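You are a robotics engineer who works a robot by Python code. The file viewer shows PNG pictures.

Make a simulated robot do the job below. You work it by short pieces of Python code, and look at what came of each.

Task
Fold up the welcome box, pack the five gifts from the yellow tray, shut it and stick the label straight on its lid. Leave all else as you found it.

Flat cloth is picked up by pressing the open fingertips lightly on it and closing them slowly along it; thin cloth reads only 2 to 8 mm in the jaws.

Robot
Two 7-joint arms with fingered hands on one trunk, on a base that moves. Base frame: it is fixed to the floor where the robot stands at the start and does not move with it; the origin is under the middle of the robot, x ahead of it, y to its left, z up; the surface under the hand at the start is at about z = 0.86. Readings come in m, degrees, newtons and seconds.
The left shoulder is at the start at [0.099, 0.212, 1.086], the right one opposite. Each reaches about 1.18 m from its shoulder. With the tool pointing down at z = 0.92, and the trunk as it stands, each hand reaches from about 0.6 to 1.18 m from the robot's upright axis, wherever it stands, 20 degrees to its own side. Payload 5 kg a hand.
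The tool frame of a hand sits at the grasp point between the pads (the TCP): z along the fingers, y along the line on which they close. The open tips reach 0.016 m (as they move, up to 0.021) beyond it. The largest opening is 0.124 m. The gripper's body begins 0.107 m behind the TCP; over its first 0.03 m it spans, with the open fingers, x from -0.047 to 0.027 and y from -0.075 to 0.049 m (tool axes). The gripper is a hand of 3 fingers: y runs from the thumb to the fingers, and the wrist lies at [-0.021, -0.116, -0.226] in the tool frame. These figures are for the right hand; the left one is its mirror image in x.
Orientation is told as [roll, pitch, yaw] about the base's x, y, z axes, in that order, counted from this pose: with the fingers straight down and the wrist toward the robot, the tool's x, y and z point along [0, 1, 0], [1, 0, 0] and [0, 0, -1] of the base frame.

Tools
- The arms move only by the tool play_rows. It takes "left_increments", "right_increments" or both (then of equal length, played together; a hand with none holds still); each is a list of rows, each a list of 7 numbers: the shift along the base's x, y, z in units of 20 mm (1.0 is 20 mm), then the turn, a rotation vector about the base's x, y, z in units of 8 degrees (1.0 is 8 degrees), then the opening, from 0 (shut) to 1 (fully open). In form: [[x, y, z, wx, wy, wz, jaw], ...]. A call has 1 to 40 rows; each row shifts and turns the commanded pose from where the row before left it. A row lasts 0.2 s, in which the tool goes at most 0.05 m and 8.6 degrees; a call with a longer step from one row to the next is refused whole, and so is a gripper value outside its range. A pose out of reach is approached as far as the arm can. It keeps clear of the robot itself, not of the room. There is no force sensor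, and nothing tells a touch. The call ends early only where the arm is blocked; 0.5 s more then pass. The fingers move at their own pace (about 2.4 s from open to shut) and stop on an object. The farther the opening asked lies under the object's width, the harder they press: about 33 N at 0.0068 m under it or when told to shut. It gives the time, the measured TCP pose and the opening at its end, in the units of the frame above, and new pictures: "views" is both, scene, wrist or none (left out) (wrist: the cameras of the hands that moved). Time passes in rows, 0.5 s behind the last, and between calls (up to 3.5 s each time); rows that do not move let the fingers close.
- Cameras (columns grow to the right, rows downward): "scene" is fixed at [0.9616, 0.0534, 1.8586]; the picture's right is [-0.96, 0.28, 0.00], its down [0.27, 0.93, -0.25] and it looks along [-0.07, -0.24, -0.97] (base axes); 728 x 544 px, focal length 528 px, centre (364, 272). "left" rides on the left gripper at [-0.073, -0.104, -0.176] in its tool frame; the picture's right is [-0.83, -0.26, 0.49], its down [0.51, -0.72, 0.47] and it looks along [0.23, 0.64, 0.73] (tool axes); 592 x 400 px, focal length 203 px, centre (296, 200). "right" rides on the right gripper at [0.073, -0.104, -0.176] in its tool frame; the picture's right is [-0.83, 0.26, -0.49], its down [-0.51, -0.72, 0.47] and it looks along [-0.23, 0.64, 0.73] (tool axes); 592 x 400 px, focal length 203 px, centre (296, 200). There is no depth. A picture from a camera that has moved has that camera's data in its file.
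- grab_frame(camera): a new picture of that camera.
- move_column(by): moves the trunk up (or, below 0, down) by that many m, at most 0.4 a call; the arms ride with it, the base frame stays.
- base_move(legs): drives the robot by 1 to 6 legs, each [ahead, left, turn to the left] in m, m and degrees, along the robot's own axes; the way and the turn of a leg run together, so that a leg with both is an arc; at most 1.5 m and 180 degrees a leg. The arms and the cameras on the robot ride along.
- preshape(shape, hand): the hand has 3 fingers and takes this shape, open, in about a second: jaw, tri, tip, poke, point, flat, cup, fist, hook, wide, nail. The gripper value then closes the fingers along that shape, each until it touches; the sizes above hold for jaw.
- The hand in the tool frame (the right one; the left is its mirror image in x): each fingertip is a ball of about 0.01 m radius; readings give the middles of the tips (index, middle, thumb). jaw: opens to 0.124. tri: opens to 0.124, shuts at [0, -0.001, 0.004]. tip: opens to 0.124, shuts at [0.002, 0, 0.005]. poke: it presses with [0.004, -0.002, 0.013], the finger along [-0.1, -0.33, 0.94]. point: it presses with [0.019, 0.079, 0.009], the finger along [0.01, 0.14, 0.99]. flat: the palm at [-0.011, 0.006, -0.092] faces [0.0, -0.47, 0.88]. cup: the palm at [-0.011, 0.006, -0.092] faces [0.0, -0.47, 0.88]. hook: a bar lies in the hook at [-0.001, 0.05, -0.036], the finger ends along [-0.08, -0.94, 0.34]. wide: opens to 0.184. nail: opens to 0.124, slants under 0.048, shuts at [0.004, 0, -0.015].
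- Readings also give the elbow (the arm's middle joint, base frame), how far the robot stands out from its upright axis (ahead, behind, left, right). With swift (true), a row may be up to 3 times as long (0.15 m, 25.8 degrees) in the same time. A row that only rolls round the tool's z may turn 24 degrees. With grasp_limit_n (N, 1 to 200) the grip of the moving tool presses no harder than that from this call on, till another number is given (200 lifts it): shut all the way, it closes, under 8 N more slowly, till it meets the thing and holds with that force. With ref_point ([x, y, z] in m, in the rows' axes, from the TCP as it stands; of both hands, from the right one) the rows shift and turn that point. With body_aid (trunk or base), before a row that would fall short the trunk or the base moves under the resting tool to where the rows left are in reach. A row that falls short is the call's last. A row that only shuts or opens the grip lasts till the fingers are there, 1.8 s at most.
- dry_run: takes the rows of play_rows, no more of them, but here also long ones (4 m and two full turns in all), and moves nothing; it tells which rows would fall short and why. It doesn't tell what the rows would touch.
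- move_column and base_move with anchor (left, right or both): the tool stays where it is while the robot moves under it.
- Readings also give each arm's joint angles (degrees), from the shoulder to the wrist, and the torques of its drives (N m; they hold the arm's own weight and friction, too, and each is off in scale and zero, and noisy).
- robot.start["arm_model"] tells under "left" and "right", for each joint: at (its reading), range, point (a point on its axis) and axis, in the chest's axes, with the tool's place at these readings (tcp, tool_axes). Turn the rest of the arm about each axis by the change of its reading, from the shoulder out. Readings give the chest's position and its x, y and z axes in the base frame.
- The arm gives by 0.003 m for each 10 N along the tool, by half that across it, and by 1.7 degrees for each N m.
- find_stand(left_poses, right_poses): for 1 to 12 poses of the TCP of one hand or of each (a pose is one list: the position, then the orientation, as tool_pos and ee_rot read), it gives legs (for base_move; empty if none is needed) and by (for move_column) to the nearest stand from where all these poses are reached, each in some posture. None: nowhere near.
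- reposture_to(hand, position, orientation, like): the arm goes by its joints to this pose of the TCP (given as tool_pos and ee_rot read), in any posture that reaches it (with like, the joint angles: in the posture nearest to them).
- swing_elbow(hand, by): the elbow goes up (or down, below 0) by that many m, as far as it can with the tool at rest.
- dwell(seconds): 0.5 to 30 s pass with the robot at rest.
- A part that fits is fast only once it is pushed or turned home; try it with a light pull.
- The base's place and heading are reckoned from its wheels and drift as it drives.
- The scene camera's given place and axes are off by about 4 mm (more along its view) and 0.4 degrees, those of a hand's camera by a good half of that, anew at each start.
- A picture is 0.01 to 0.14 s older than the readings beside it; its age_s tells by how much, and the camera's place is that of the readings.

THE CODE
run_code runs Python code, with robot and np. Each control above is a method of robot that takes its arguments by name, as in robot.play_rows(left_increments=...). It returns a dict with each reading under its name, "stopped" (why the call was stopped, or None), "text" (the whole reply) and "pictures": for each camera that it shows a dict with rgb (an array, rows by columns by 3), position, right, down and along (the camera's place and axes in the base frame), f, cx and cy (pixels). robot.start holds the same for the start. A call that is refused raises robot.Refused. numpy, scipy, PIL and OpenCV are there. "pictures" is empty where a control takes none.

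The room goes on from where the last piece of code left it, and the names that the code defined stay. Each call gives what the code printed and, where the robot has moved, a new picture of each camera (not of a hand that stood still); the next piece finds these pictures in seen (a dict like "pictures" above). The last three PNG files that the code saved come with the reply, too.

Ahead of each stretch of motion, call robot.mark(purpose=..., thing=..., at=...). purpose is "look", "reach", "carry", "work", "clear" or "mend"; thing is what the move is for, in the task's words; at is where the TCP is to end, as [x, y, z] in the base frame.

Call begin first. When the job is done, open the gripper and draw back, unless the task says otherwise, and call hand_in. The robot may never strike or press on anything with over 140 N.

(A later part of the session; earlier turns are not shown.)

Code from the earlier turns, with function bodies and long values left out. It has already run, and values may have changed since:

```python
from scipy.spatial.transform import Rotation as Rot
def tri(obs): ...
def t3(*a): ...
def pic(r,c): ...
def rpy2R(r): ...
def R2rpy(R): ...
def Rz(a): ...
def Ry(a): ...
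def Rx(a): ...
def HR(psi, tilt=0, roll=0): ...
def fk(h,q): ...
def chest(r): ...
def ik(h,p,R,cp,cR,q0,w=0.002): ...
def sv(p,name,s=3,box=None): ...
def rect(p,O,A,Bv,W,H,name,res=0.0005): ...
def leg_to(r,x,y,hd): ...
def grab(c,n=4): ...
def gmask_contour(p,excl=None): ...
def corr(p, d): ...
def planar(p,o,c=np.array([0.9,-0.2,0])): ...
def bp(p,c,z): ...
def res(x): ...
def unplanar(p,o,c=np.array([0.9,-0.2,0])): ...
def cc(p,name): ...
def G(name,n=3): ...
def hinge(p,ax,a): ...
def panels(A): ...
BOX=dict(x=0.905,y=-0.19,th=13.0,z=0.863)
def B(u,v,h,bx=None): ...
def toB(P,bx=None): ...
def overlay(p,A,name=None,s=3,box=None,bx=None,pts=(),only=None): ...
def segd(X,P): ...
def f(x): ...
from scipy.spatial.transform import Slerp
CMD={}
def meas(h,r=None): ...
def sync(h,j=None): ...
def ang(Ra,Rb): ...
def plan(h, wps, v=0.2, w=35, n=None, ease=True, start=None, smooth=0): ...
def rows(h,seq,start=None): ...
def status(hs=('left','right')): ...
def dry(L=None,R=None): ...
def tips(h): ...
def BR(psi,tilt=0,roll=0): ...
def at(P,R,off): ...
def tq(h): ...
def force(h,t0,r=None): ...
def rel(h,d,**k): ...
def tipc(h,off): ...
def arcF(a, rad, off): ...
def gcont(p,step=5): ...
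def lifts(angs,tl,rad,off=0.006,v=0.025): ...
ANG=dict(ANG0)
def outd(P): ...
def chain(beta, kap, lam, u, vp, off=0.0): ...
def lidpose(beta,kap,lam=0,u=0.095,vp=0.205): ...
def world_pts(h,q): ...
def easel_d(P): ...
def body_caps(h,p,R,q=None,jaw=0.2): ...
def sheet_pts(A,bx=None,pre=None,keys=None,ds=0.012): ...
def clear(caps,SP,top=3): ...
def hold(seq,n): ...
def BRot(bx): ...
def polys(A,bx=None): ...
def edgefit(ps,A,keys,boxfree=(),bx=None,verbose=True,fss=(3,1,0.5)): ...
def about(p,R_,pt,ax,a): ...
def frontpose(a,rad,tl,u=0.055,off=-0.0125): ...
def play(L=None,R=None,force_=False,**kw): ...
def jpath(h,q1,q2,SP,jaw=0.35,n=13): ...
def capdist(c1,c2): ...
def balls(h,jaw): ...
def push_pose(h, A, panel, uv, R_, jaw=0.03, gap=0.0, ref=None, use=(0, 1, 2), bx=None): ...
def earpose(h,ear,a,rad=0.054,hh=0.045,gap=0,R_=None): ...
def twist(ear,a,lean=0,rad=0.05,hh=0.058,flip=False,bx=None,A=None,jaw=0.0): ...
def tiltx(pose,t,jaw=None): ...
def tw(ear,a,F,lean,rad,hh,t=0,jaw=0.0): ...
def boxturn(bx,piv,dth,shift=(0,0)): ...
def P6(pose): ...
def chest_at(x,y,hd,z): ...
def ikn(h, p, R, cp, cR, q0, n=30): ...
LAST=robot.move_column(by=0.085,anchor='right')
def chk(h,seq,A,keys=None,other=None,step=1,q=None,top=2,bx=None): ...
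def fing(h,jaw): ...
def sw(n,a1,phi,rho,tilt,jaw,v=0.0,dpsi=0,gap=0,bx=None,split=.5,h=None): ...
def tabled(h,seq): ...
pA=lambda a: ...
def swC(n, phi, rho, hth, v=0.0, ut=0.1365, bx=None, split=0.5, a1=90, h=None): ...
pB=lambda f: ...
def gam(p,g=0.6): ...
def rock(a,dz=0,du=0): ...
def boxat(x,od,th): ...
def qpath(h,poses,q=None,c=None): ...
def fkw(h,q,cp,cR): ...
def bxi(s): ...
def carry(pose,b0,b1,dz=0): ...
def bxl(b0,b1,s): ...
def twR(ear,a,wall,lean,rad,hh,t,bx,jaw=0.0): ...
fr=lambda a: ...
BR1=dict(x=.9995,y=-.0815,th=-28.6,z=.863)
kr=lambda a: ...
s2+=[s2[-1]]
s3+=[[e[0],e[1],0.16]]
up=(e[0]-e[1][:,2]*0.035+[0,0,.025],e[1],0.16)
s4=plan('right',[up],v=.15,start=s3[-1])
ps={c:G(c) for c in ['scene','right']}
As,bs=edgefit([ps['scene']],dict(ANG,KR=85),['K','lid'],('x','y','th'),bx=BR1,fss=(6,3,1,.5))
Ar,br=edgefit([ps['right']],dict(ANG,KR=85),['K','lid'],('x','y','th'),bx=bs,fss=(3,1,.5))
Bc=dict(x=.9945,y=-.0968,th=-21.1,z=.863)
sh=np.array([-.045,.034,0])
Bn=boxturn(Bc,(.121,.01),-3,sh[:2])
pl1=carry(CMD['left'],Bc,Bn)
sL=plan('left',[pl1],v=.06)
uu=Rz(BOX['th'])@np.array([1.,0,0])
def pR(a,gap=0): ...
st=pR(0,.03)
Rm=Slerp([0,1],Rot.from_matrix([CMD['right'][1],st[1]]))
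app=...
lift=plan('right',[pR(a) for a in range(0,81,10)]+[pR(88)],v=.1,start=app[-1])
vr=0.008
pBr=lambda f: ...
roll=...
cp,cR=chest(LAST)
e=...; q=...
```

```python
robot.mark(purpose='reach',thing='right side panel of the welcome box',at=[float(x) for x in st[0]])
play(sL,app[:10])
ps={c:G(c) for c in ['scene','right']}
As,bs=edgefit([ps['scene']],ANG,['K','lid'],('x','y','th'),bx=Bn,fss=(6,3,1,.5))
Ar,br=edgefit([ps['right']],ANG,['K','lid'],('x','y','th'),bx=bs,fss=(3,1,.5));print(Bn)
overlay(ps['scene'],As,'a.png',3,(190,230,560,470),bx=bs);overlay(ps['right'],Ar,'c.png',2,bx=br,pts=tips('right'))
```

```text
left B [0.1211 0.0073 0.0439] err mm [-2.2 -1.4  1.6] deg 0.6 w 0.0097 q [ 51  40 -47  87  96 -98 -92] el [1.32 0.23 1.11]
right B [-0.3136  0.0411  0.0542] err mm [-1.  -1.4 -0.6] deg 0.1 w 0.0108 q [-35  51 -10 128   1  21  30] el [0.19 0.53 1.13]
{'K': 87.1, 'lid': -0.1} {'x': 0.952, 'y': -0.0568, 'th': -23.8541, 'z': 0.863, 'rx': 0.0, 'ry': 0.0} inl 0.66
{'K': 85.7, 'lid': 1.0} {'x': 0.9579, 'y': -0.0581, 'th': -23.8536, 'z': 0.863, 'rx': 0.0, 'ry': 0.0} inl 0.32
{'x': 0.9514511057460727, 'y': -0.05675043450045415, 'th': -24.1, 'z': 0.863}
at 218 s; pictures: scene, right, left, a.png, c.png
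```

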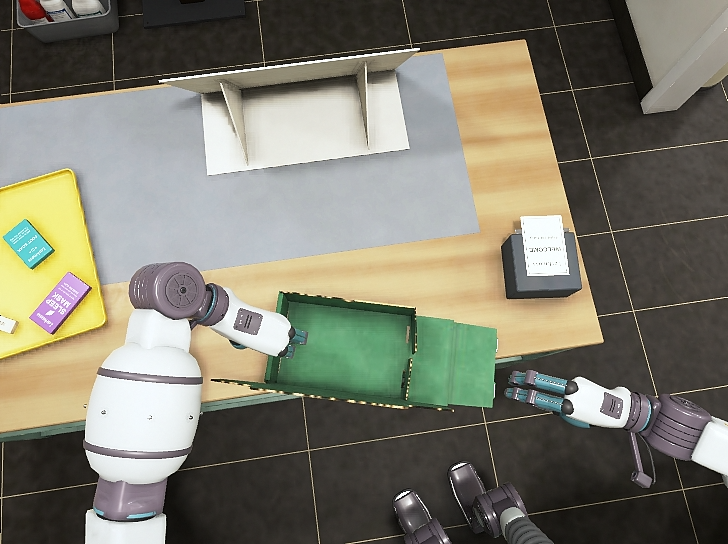

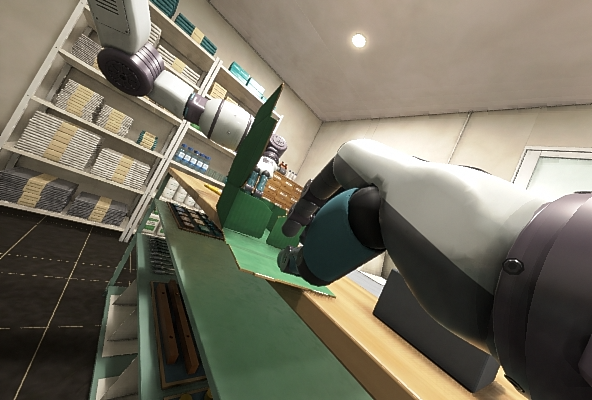

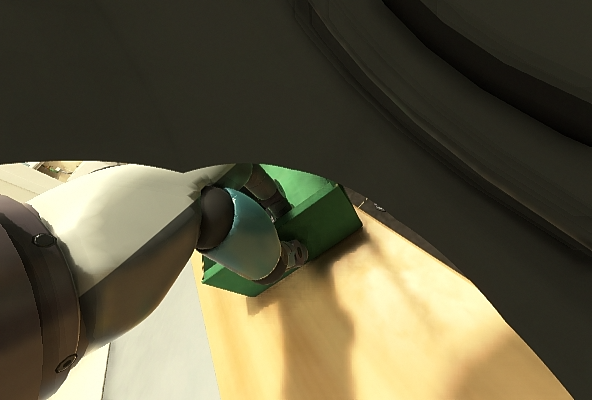

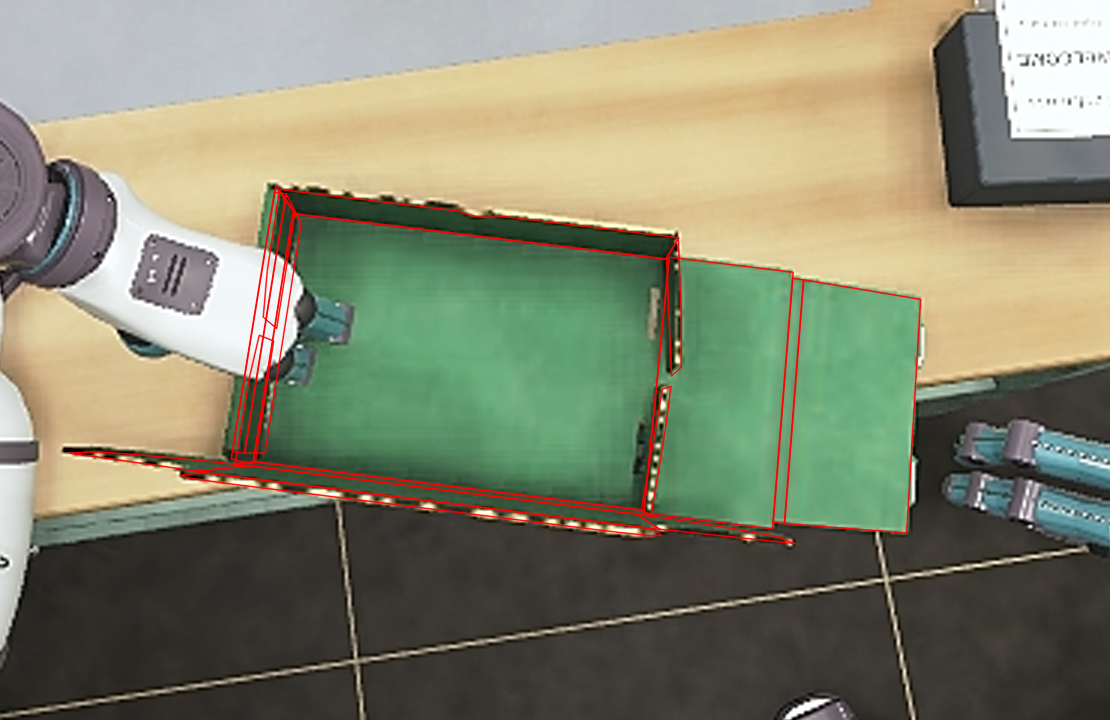

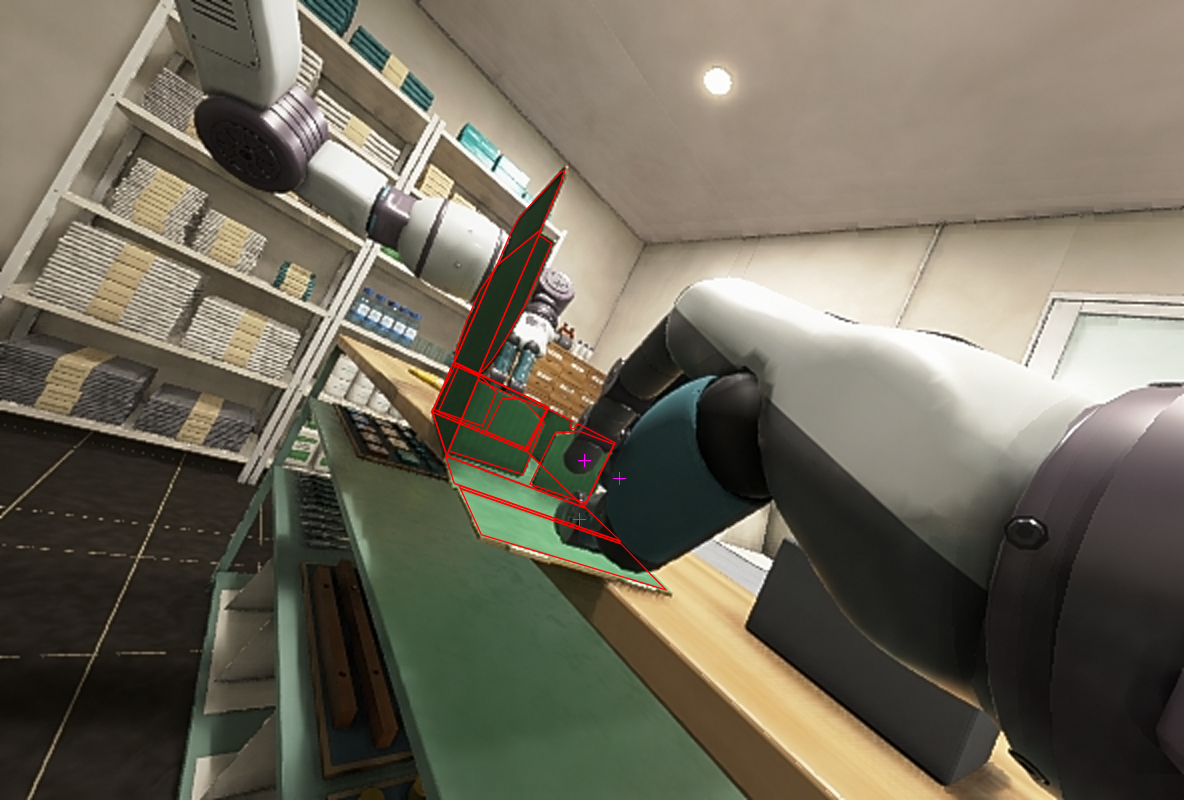

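```python
BOX.update(x=.9525,y=-.0570,th=-23.9);uu=Rz(BOX['th'])@np.array([1.,0,0])
st=pR(0,.033)
app2=plan('right',[(st[0]-uu*.066+[0,0,.005],Rm(.97).as_matrix(),.1),st],v=.18,w=38,smooth=1)
print([toB(s[0]).round(3) for s in app2],tabled('right',app2))
play(rel('left',(0,0,-.004),n=3),app2)
lift=plan('right',[pR(a) for a in range(0,51,10)],v=.1)
robot.mark(purpose='work',thing='right side wall of the welcome box',at=[float(x) for x in pR(88)[0]])
play(None,lift)
ps={c:G(c) for c in ['scene','right']}
As,bs=edgefit([ps['scene'],ps['right']],dict(ANG,R1=48,R2=6,R3=6),['K','R1','R2','R3'],('x','y','th'),fss=(6,3,1,.5))
overlay(ps['scene'],As,'a.png',3,(190,230,560,470),bx=bs);overlay(ps['right'],As,'c.png',2,bx=bs,pts=tips('right'));status(['left'])
```

```text
[array([-0.317,  0.044,  0.042]), array([-0.322,  0.044,  0.018]), array([-0.328,  0.044, -0.015]), array([-0.326,  0.044, -0.043]), array([-0.306,  0.044, -0.055]), array([-0.283,  0.044, -0.058]), array([-0.27 ,  0.044, -0.059])] (np.float64(0.031), 't1')
left B [0.12   0.0069 0.0436] err mm [-2.2 -1.1  5.3] deg 0.6 w 0.0098 q [ 51  40 -47  86  96 -98 -92] el [1.32 0.23 1.11]
right B [-0.2708  0.0439 -0.0595] err mm [-0.8 -0.2 -0.1] deg 0.2 w 0.0108 q [-24  27 -17 100  -4  52  17] el [0.35 0.57 0.99]
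right B [-0.2369  0.0216  0.0774] err mm [-0.6 -0.6 -1. ] deg 0.2 w 0.0326 q [-17  48 -22 120  -4  32  33] el [0.22 0.47 1.06]
{'K': 85.1, 'R1': 38.3, 'R2': -5.0, 'R3': -11.6} {'x': 0.9544, 'y': -0.0629, 'th': -23.1455, 'z': 0.863, 'rx': 0.0, 'ry': 0.0} inl 0.4
left B [0.1225 0.0081 0.0428] err mm [ 0.6 -1.   4.5] deg 0.4 w 0.011 q [ 51  40 -47  86  96 -98 -92] el [1.32 0.23 1.11]
at 222 s; pictures: scene, right, a.png, c.png
```

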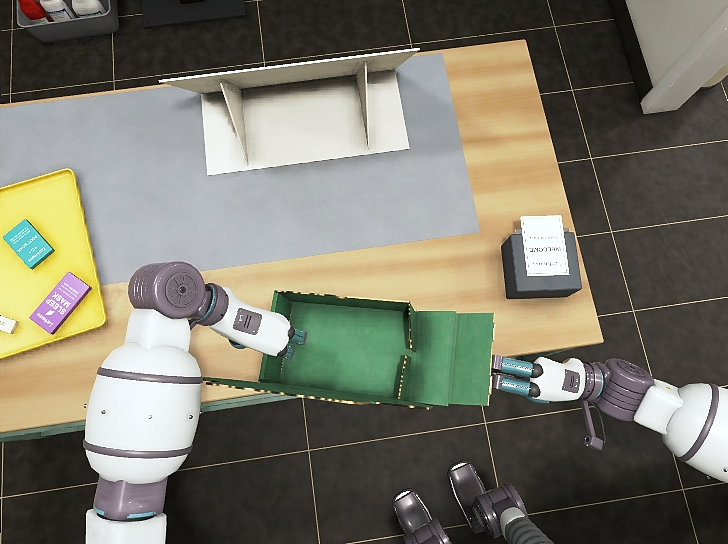

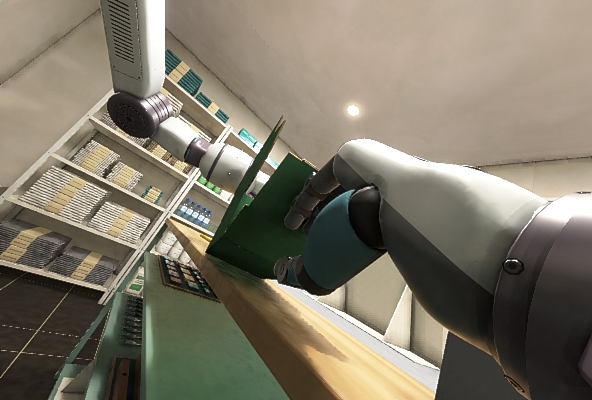

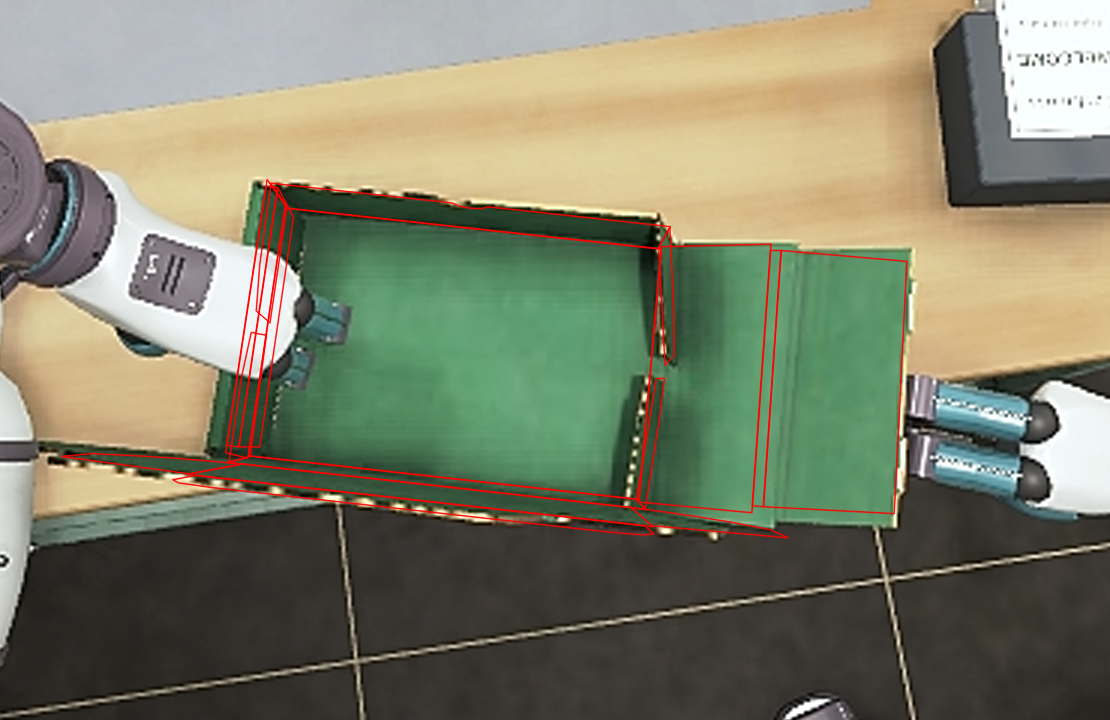

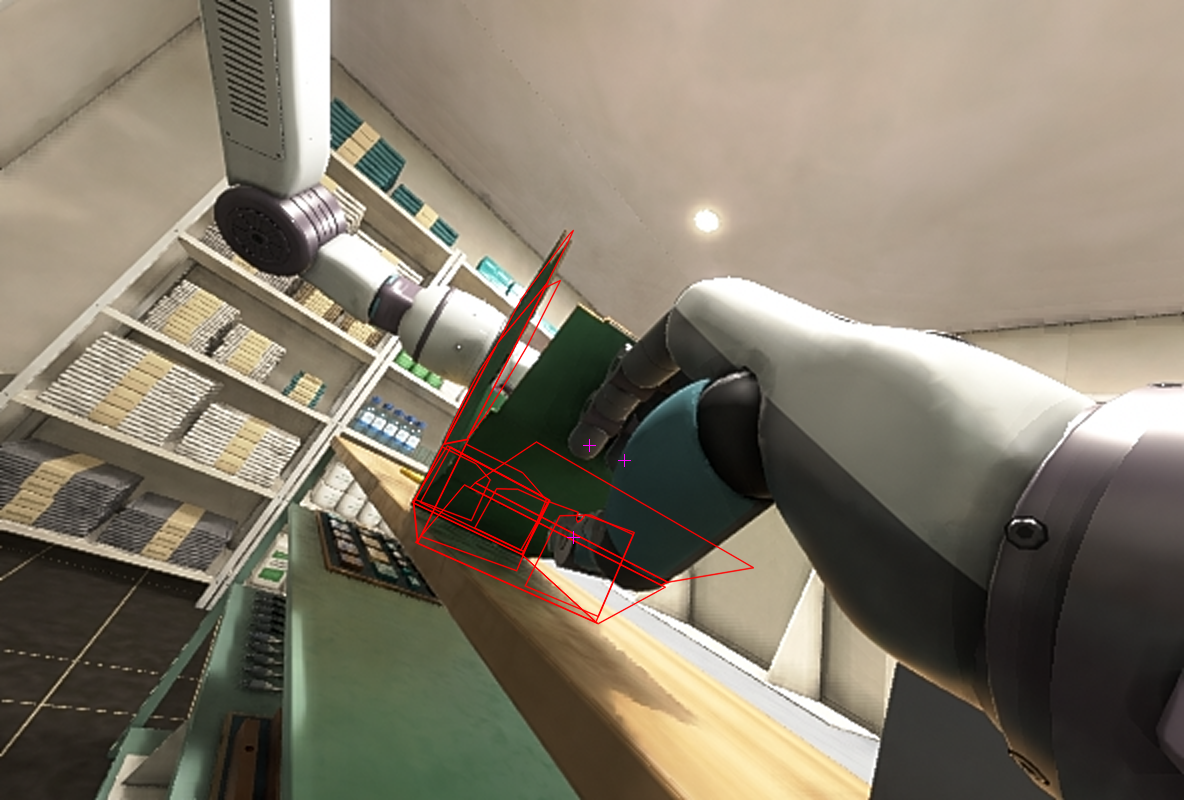

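```python
best=None
for ry in (8,14,-8,-14):
    b0=dict(BOX,ry=ry,rx=0,z=.863+.1245*np.sin(np.radians(abs(ry))))
    A_,b_=edgefit([ps['scene'],ps['right']],dict(ANG,R1=25,R2=5,R3=5),['R1','R2'],('x','y','z','th','ry','rx'),bx=b0,fss=(6,3,1,.5))
    if ry==14: best=(A_,b_)
overlay(ps['scene'],best[0],'a.png',3,(190,230,560,470),bx=best[1]);overlay(ps['right'],best[0],'c.png',2,bx=best[1],pts=tips('right'))
```

```text
{'R1': 18.2, 'R2': 13.6} {'x': 0.9511, 'y': -0.0572, 'th': -24.4367, 'z': 0.8854, 'ry': 14.6856, 'rx': -0.3857} inl 0.55
{'R1': 18.1, 'R2': 13.8} {'x': 0.9511, 'y': -0.0572, 'th': -24.4346, 'z': 0.8855, 'ry': 14.6954, 'rx': -0.3853} inl 0.55
{'R1': 24.1, 'R2': 2.9} {'x': 0.9522, 'y': -0.0582, 'th': -24.5362, 'z': 0.881, 'ry': 13.5832, 'rx': -0.5658} inl 0.55
{'R1': 39.8, 'R2': 5.9} {'x': 0.9499, 'y': -0.0583, 'th': -20.5324, 'z': 0.8771, 'ry': -12.7984, 'rx': -0.9533} inl 0.39
at 222 s; pictures: a.png, c.png
```

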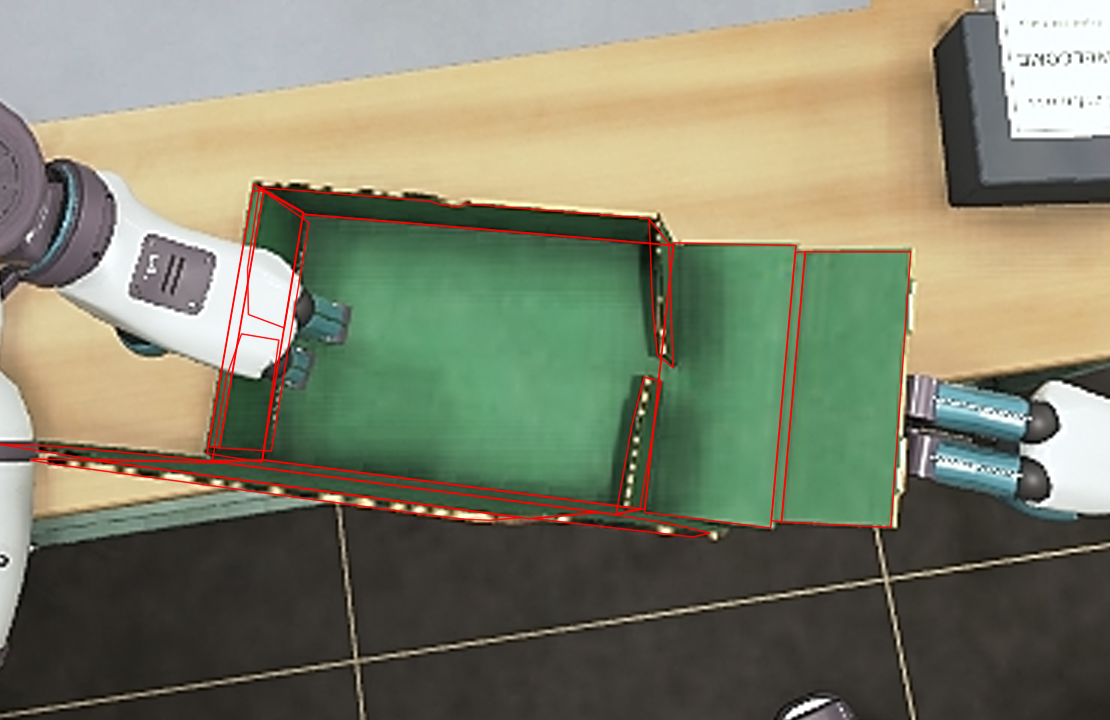

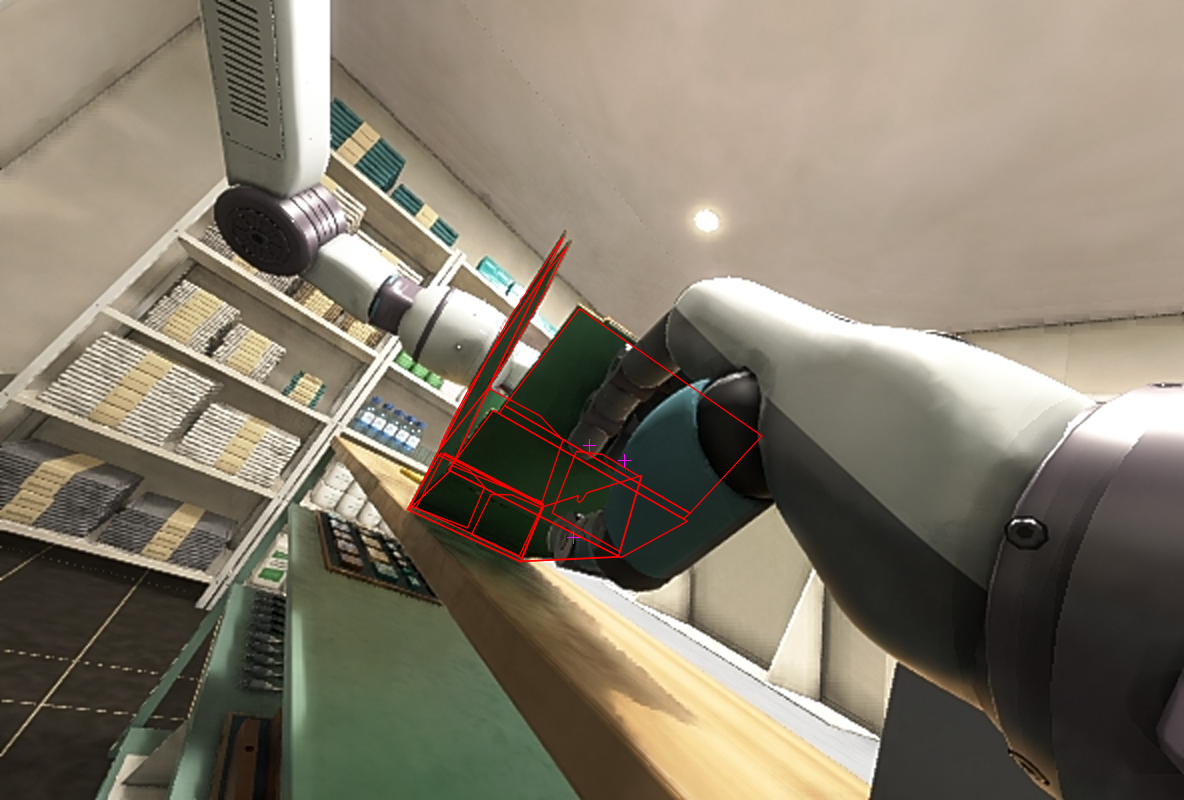

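```python
s=plan('left',[(CMD['left'][0]+[0,0,-.008],None),(CMD['left'][0]+[0,0,-.008]-uu*.016,None)],v=.025)
robot.mark(purpose='work',thing='welcome box, held flat by its left wall',at=[float(x) for x in s[-1][0]])
t0=tq('left');play(s,grasp_limit_n=35);print(force('left',t0))
ps={c:G(c) for c in ['scene','right']}
for ry in (2,10):
    b0=dict(BOX,ry=ry,rx=0,z=.863+.1245*np.sin(np.radians(abs(ry))))
    A_,b_=edgefit([ps['scene'],ps['right']],dict(ANG,R1=50-2*ry,R2=5,R3=5),['R1','R2'],('x','y','z','th','ry','rx'),bx=b0,fss=(6,3,1,.5))
    if ry==2: best=(A_,b_)
overlay(ps['scene'],best[0],'a.png',3,(190,230,560,470),bx=best[1]);overlay(ps['right'],best[0],'c.png',2,bx=best[1],pts=tips('right'))
```

```text
left B [0.109  0.0077 0.0426] err mm [ 2.7 -2.4 12.3] deg 0.5 w 0.0103 q [ 50  39 -47  88  96 -97 -91] el [1.31 0.24 1.11]
[ 4.1226 -4.1853 16.1208]
{'R1': 41.8, 'R2': 6.5} {'x': 0.9397, 'y': -0.0524, 'th': -24.6858, 'z': 0.8656, 'ry': 4.0786, 'rx': 0.0875} inl 0.52
{'R1': 30.5, 'R2': 17.3} {'x': 0.941, 'y': -0.0513, 'th': -25.3166, 'z': 0.8753, 'ry': 10.4415, 'rx': 0.3168} inl 0.51
at 224 s; pictures: scene, left, a.png, c.png
```

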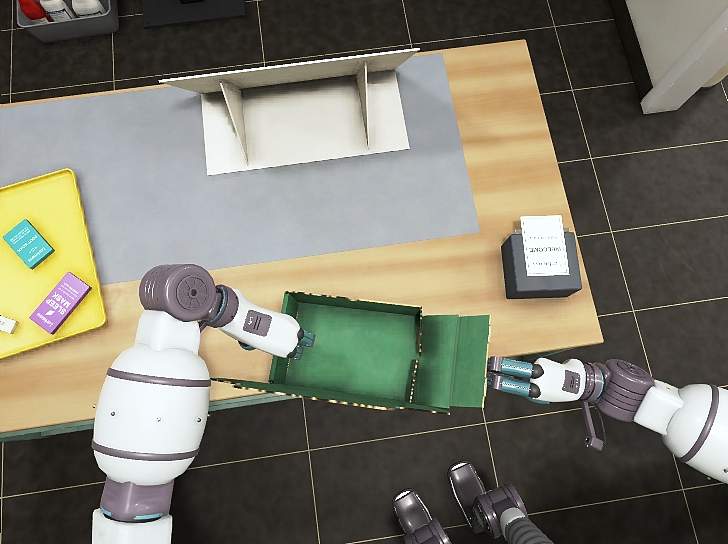

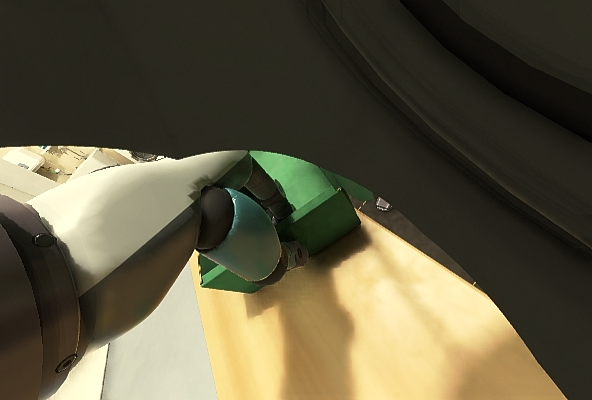

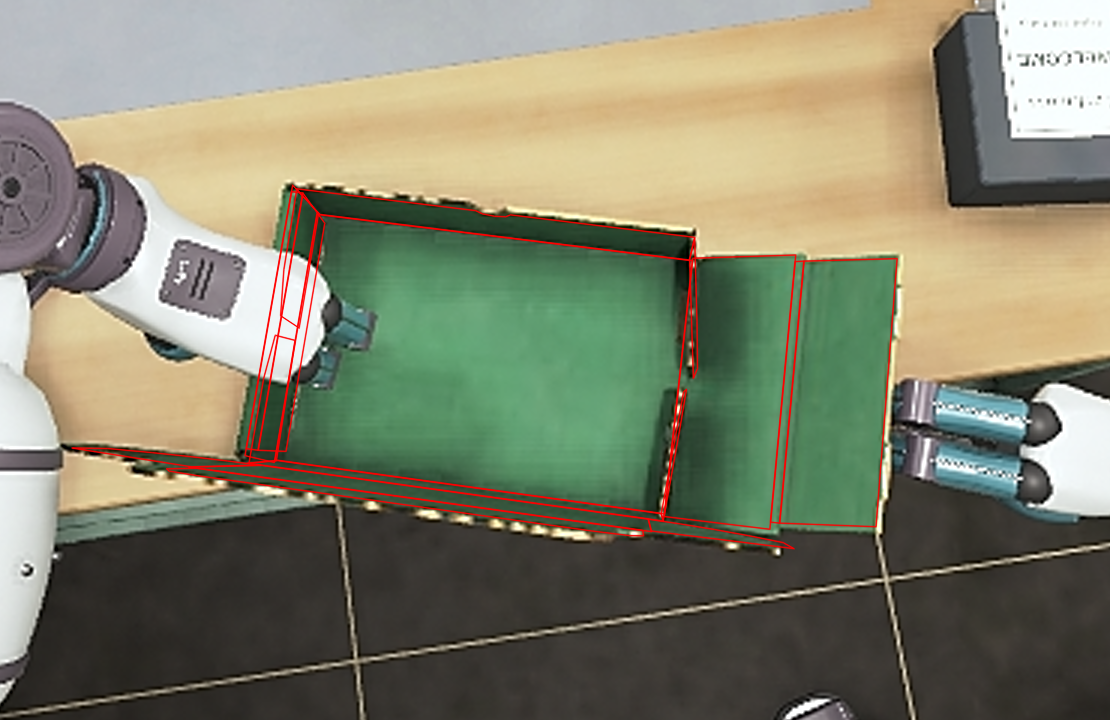

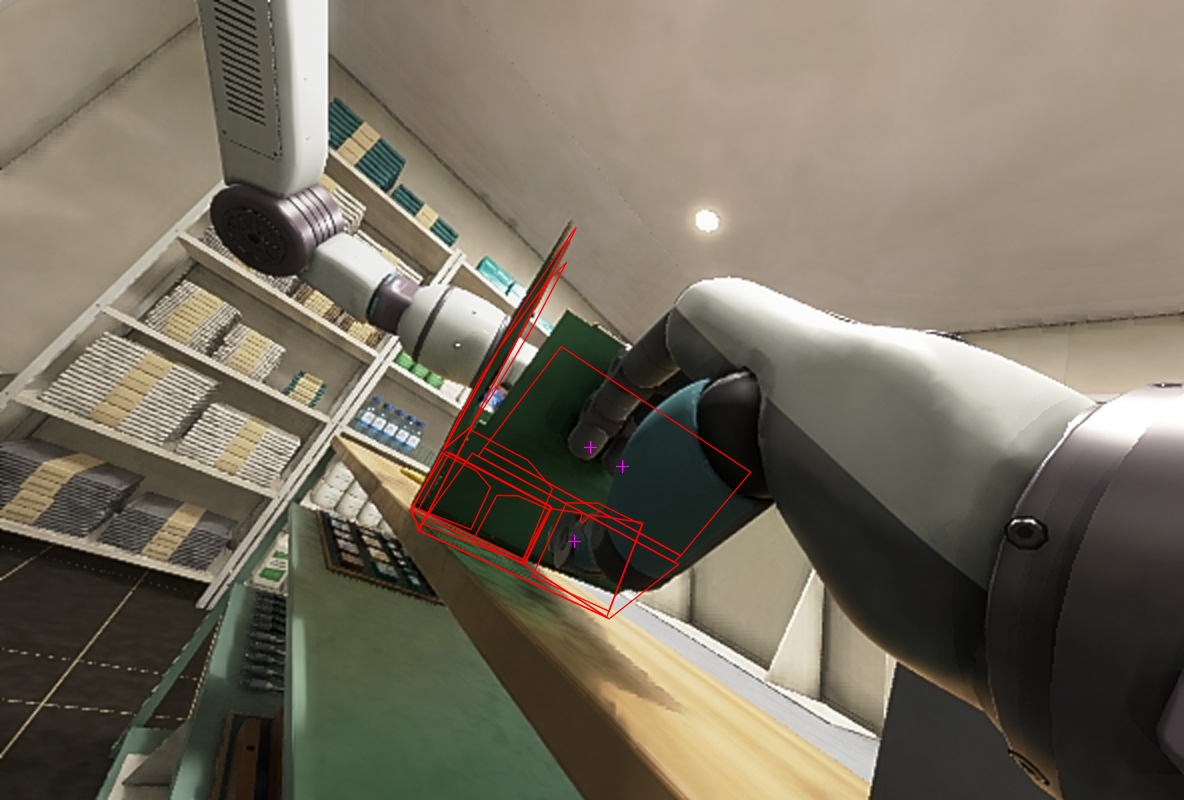

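```python
BOX.update(x=.9415,y=-.0522,th=-24.8);uu=Rz(BOX['th'])@np.array([1.,0,0])
print([toB(x) for x in tips('right')],[toB(x) for x in tips('left')])
wp=[sw('R',a,0,r,75-15*a/90,.1+.3*a/90,vr) for a,r in[(62,.04),(72,.038),(82,.038)]]
wp+=[sw('R',90,f,r,60-20*f/60,.4+.08*f/60,vr) for f,r in [(0,.039),(15,.041),(30,.044),(45,.047),(60,.05)]]
for w_ in wp: print(toB(w_[0]+w_[1]@fing('right',w_[2])),toB(w_[0]+w_[1]@balls('right',w_[2])[2][0]))
seq=plan('right',wp,v=.07,w=22)
robot.mark(purpose='work',thing='right side wall of the welcome box',at=[float(x) for x in seq[-1][0]])
play(None,seq)
ps={c:G(c) for c in ['scene','right']}
for ry in (0,8):
    b0=dict(BOX,ry=ry,rx=0,z=.863+.1245*np.sin(np.radians(abs(ry))))
    A_,b_=edgefit([ps['scene'],ps['right']],dict(ANG,R1=88,R2=30,R3=30,FR=90,KR=90),['R1','R2'],('x','y','z','th','ry'),bx=b0,fss=(6,3,1,.5))
    if ry==0: best=(A_,b_)
overlay(ps['scene'],best[0],'a.png',3,(190,230,560,470),bx=best[1]);overlay(ps['right'],best[0],'c.png',2,bx=best[1],pts=tips('right'));status(['left'])
```

```text
[array([-0.2112,  0.0262,  0.0999]), array([-0.2122,  0.0036,  0.0997]), array([-0.2334,  0.0198,  0.0513])] [array([0.1104, 0.0175, 0.0399]), array([ 0.1087, -0.0045,  0.0428]), array([0.1327, 0.0089, 0.0403])]
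[-0.1919  0.008   0.1058] [-0.2181  0.0115  0.054 ]
[-0.1719  0.008   0.1145] [-0.2014  0.0115  0.0598]
[-0.1512  0.008   0.1215] [-0.1843  0.0115  0.0641]
[-0.134   0.008   0.1255] [-0.1701  0.0115  0.066 ]
[-0.122   0.008   0.1293] [-0.1646  0.0115  0.0711]
[-0.1085  0.008   0.1306] [-0.1576  0.0115  0.0745]
[-0.0944  0.008   0.128 ] [-0.15    0.0115  0.0746]
[-0.0809  0.008   0.1214] [-0.1428  0.0115  0.0714]
right B [-0.1166  0.0119  0.1002] err mm [-2.   1.3  0.2] deg 0.4 w 0.0595 q [ 29  58 -61 130  -1 -12  46] el [0.21 0.24 1.12]
{'R1': 89.3, 'R2': 29.7} {'x': 0.9365, 'y': -0.0481, 'th': -24.967, 'z': 0.8623, 'ry': 0.4082, 'rx': 0.0} inl 0.49
{'R1': 109.6, 'R2': -16.1} {'x': 0.9317, 'y': -0.044, 'th': -25.5706, 'z': 0.8872, 'ry': 7.54, 'rx': 0.0} inl 0.39
left B [0.116  0.0104 0.0425] err mm [-1.4  0.3 12.2] deg 0.3 w 0.0106 q [ 50  39 -48  88  96 -97 -91] el [1.31 0.23 1.1 ]
at 227 s; pictures: scene, right, left, a.png, c.png
```

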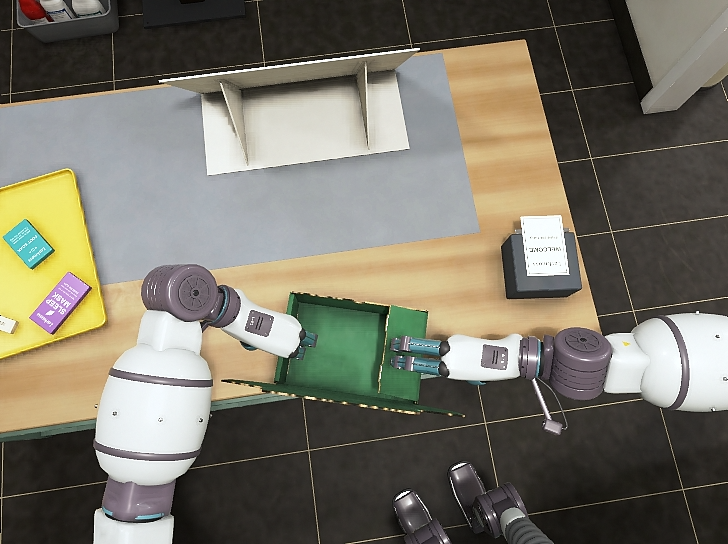

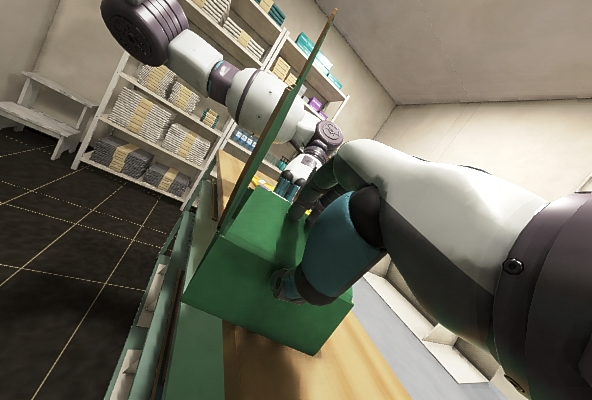

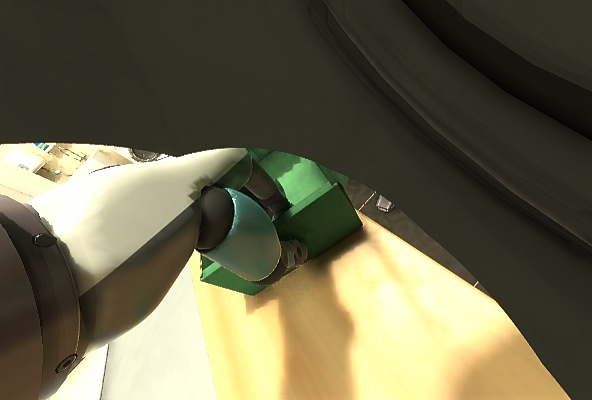

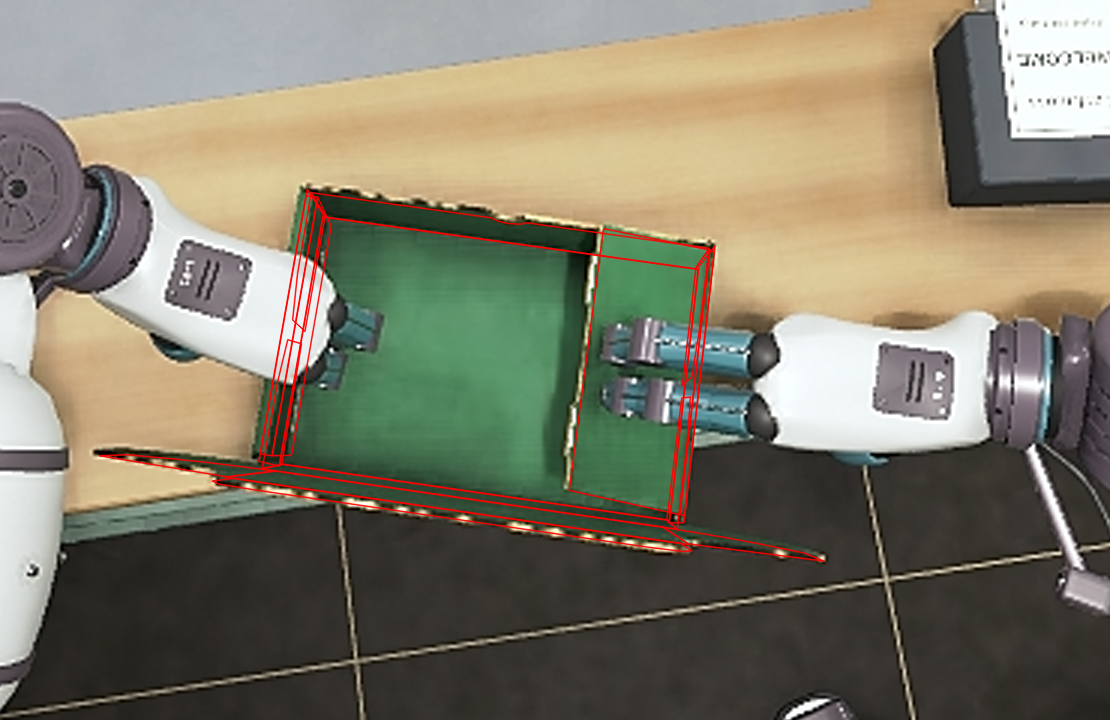

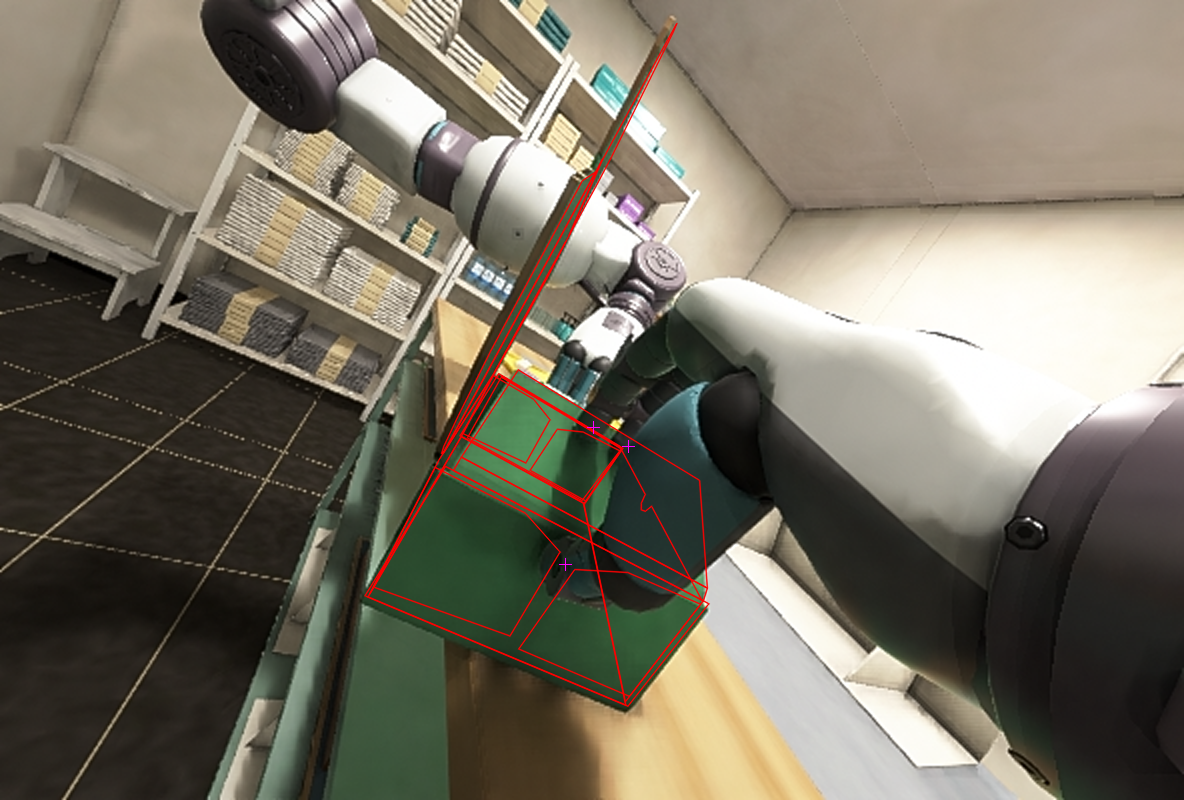

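```python
BOX.update(x=.9365,y=-.0481,th=-24.95);uu=Rz(BOX['th'])@np.array([1.,0,0])
wp=[swC('R',f,r,hh,vr,ut=.1355) for f,r,hh in [(75,.051,.058),(90,.05,.052),(105,.05,.048),(120,.05,.045),(135,.05,.041),(150,.05,.038)]]
fin=(B(-.1165,.0115,.0445),BR(0,13),0.06)
seq=plan('right',wp,v=.05,w=20)
s2=plan('right',[fin],v=.012,w=10,start=seq[-1]);s2+=[[fin[0],fin[1],0.0]]*2
q=chk('right',seq+s2,ANG,keys=['K','lid','T','WR','F'],step=4)
robot.mark(purpose='work',thing='right side wall of the welcome box and its tabs',at=[float(x) for x in fin[0]])
play(rel('left',(0,0,.007),n=8),seq+s2,grasp_limit_n=35)
psc=G('scene',4);pr=G('right',4)
overlay(gam(psc),None,'a.png',5,(260,270,460,430));overlay(gam(pr),None,'c.png',4,(160,140,400,340))
print([toB(x) for x in tips('right')])
```

```text
0 [-0.108  0.01   0.098] [ 30  58 -62 130   0 -12  46] 0.0 [(0.051, 'hand', 'WR'), (0.056, 'idx1', 'lid')] (0.15, 'idx1', 'hand') low 0.078 eas 0.46
4 [-0.102  0.012  0.073] [ 42  57 -74 130  10 -22  41] 0.0 [(0.048, 'hand', 'WR'), (0.05, 'hand', 'lid')] (0.131, 'idx1', 'hand') low 0.065 eas 0.46
8 [-0.103  0.012  0.054] [ 55  54 -84 130  27 -37  34] 0.0 [(0.047, 'hand', 'WR'), (0.047, 'hand', 'lid')] (0.126, 'mid1', 'hand') low 0.065 eas 0.46
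12 [-0.108  0.011  0.045] [ 59  52 -86 129  33 -44  32] 0.0 [(0.034, 'cam', 'WR'), (0.047, 'hand', 'WR')] (0.133, 'mid1', 'mid1') low 0.064 eas 0.46
16 [-0.116  0.012  0.045] [ 56  54 -85 130  28 -39  33] 0.0 [(0.046, 'hand', 'WR'), (0.047, 'hand', 'lid')] (0.157, 'mid1', 'mid1') low 0.062 eas 0.46
19 [-0.116  0.012  0.044] [ 56  55 -85 130  28 -38  33] 0.0 [(0.046, 'hand', 'WR'), (0.047, 'hand', 'lid')] (0.161, 'hand', 'hand') low 0.063 eas 0.46
left B [0.1221 0.0096 0.043 ] err mm [-1.3  0.8  5.7] deg 0.3 w 0.0099 q [ 50  39 -47  88  96 -97 -91] el [1.32 0.24 1.1 ]
right B [-0.1172  0.0121  0.0439] err mm [-0.4  0.8 -0.6] deg 0.2 w 0.0253 q [ 59  55 -88 130  26 -38  36] el [0.25 0.12 1.18]
[array([-0.0965,  0.0212,  0.0443]), array([-0.0949, -0.0027,  0.0444]), array([-0.1328,  0.0131,  0.039 ])]
at 232 s; pictures: scene, right, a.png, c.png
```

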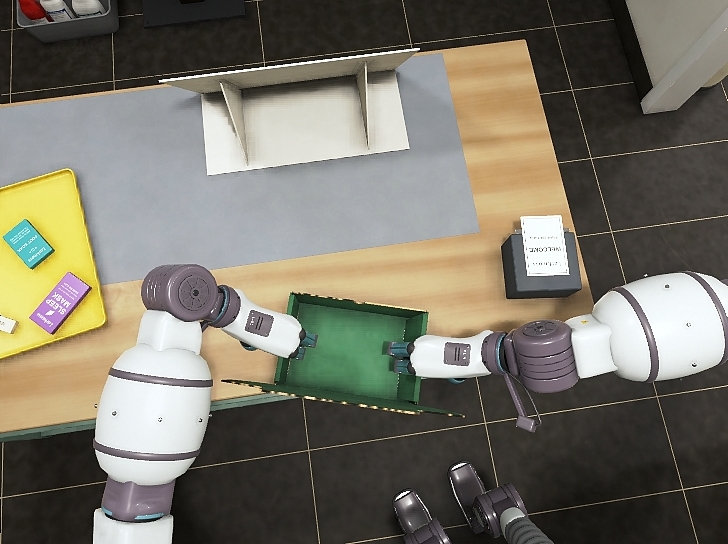

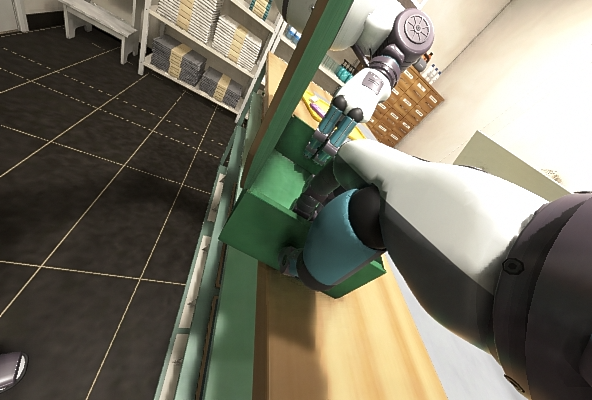

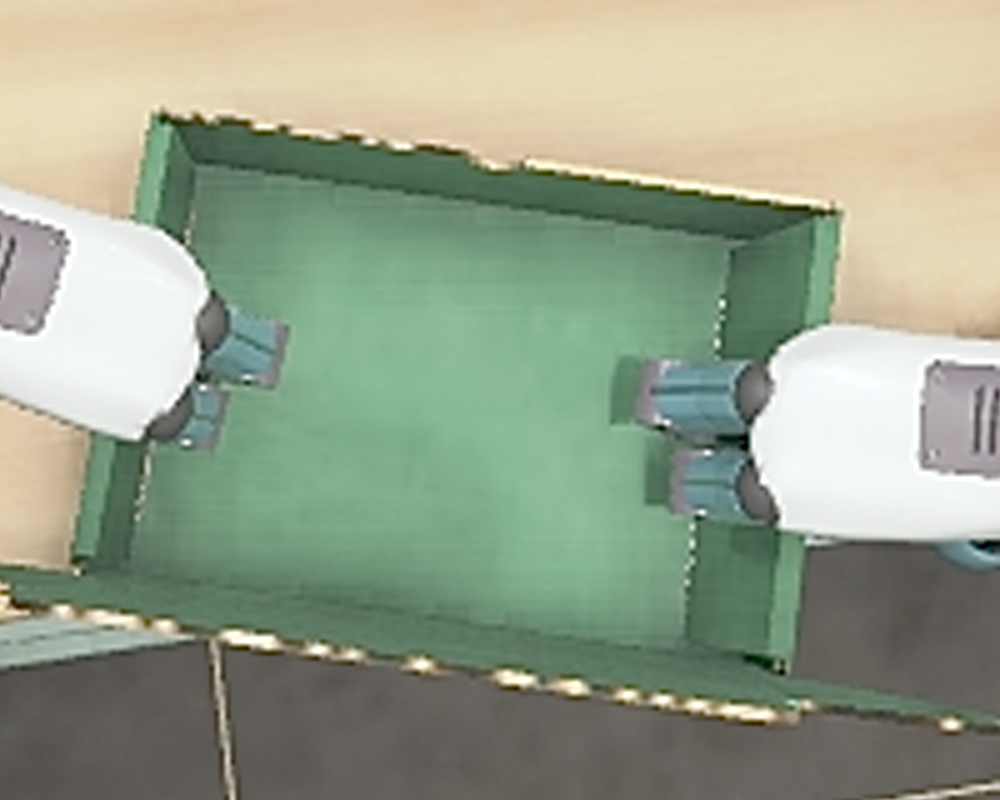

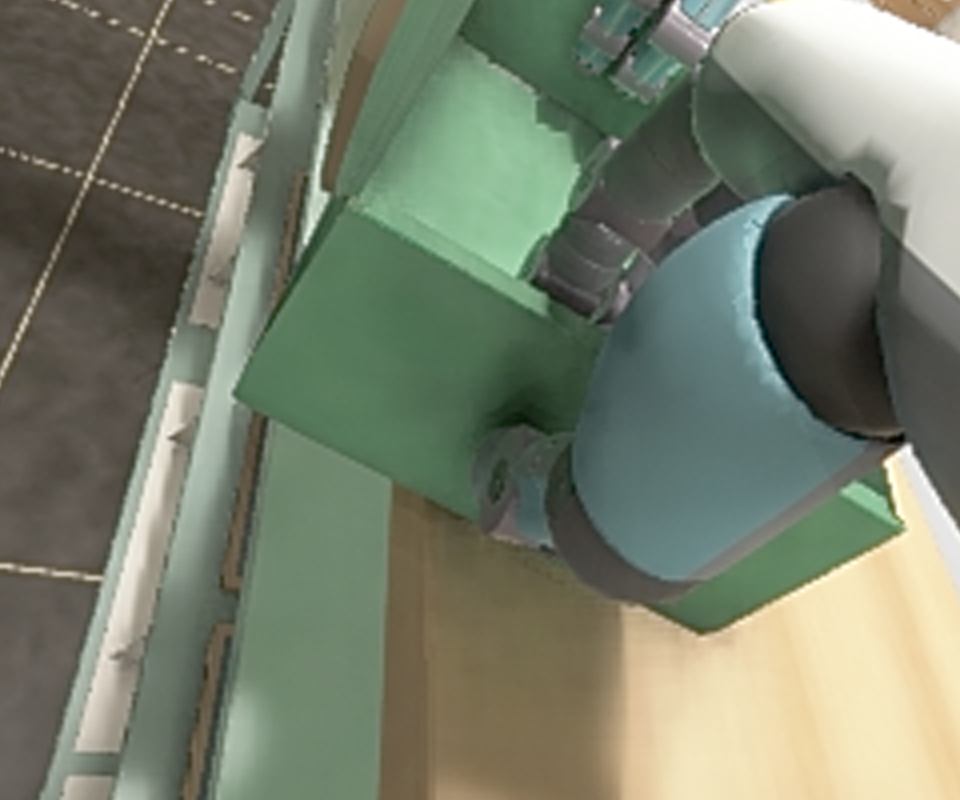

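```python
p0,R0_,_=CMD['right'];pivr=(-.122,.01,.042)
def rockR(a,dz=0,du=0):
    p,R_=about(p0,R0_,pivr,(0,-1,0),a);return (p+[0,0,dz]+uu*du,R_,0.0)
print(R2rpy(rockR(13)[1]))
seq=plan('right',[rockR(13,.002)],w=10);seq+=[seq[-1]]
play(None,seq)
psc=G('scene',4);pr=G('right',4)
overlay(gam(psc),None,'a.png',5,(260,270,460,430));overlay(gam(pr),None,'c.png',4,(160,140,400,340))
print([toB(x) for x in tips('right')])
```

```text
[  0.   -26.   -24.95]
right B [-0.1191  0.0121  0.0459] err mm [-1.5  1.3 -1.8] deg 0.6 w 0.0186 q [ 47  58 -80 130  10 -24  42] el [0.22 0.17 1.16]
[array([-0.0996,  0.0205,  0.0501]), array([-0.0979, -0.004 ,  0.0491]), array([-0.1305,  0.0121,  0.038 ])]
at 235 s; pictures: scene, right, a.png, c.png
```

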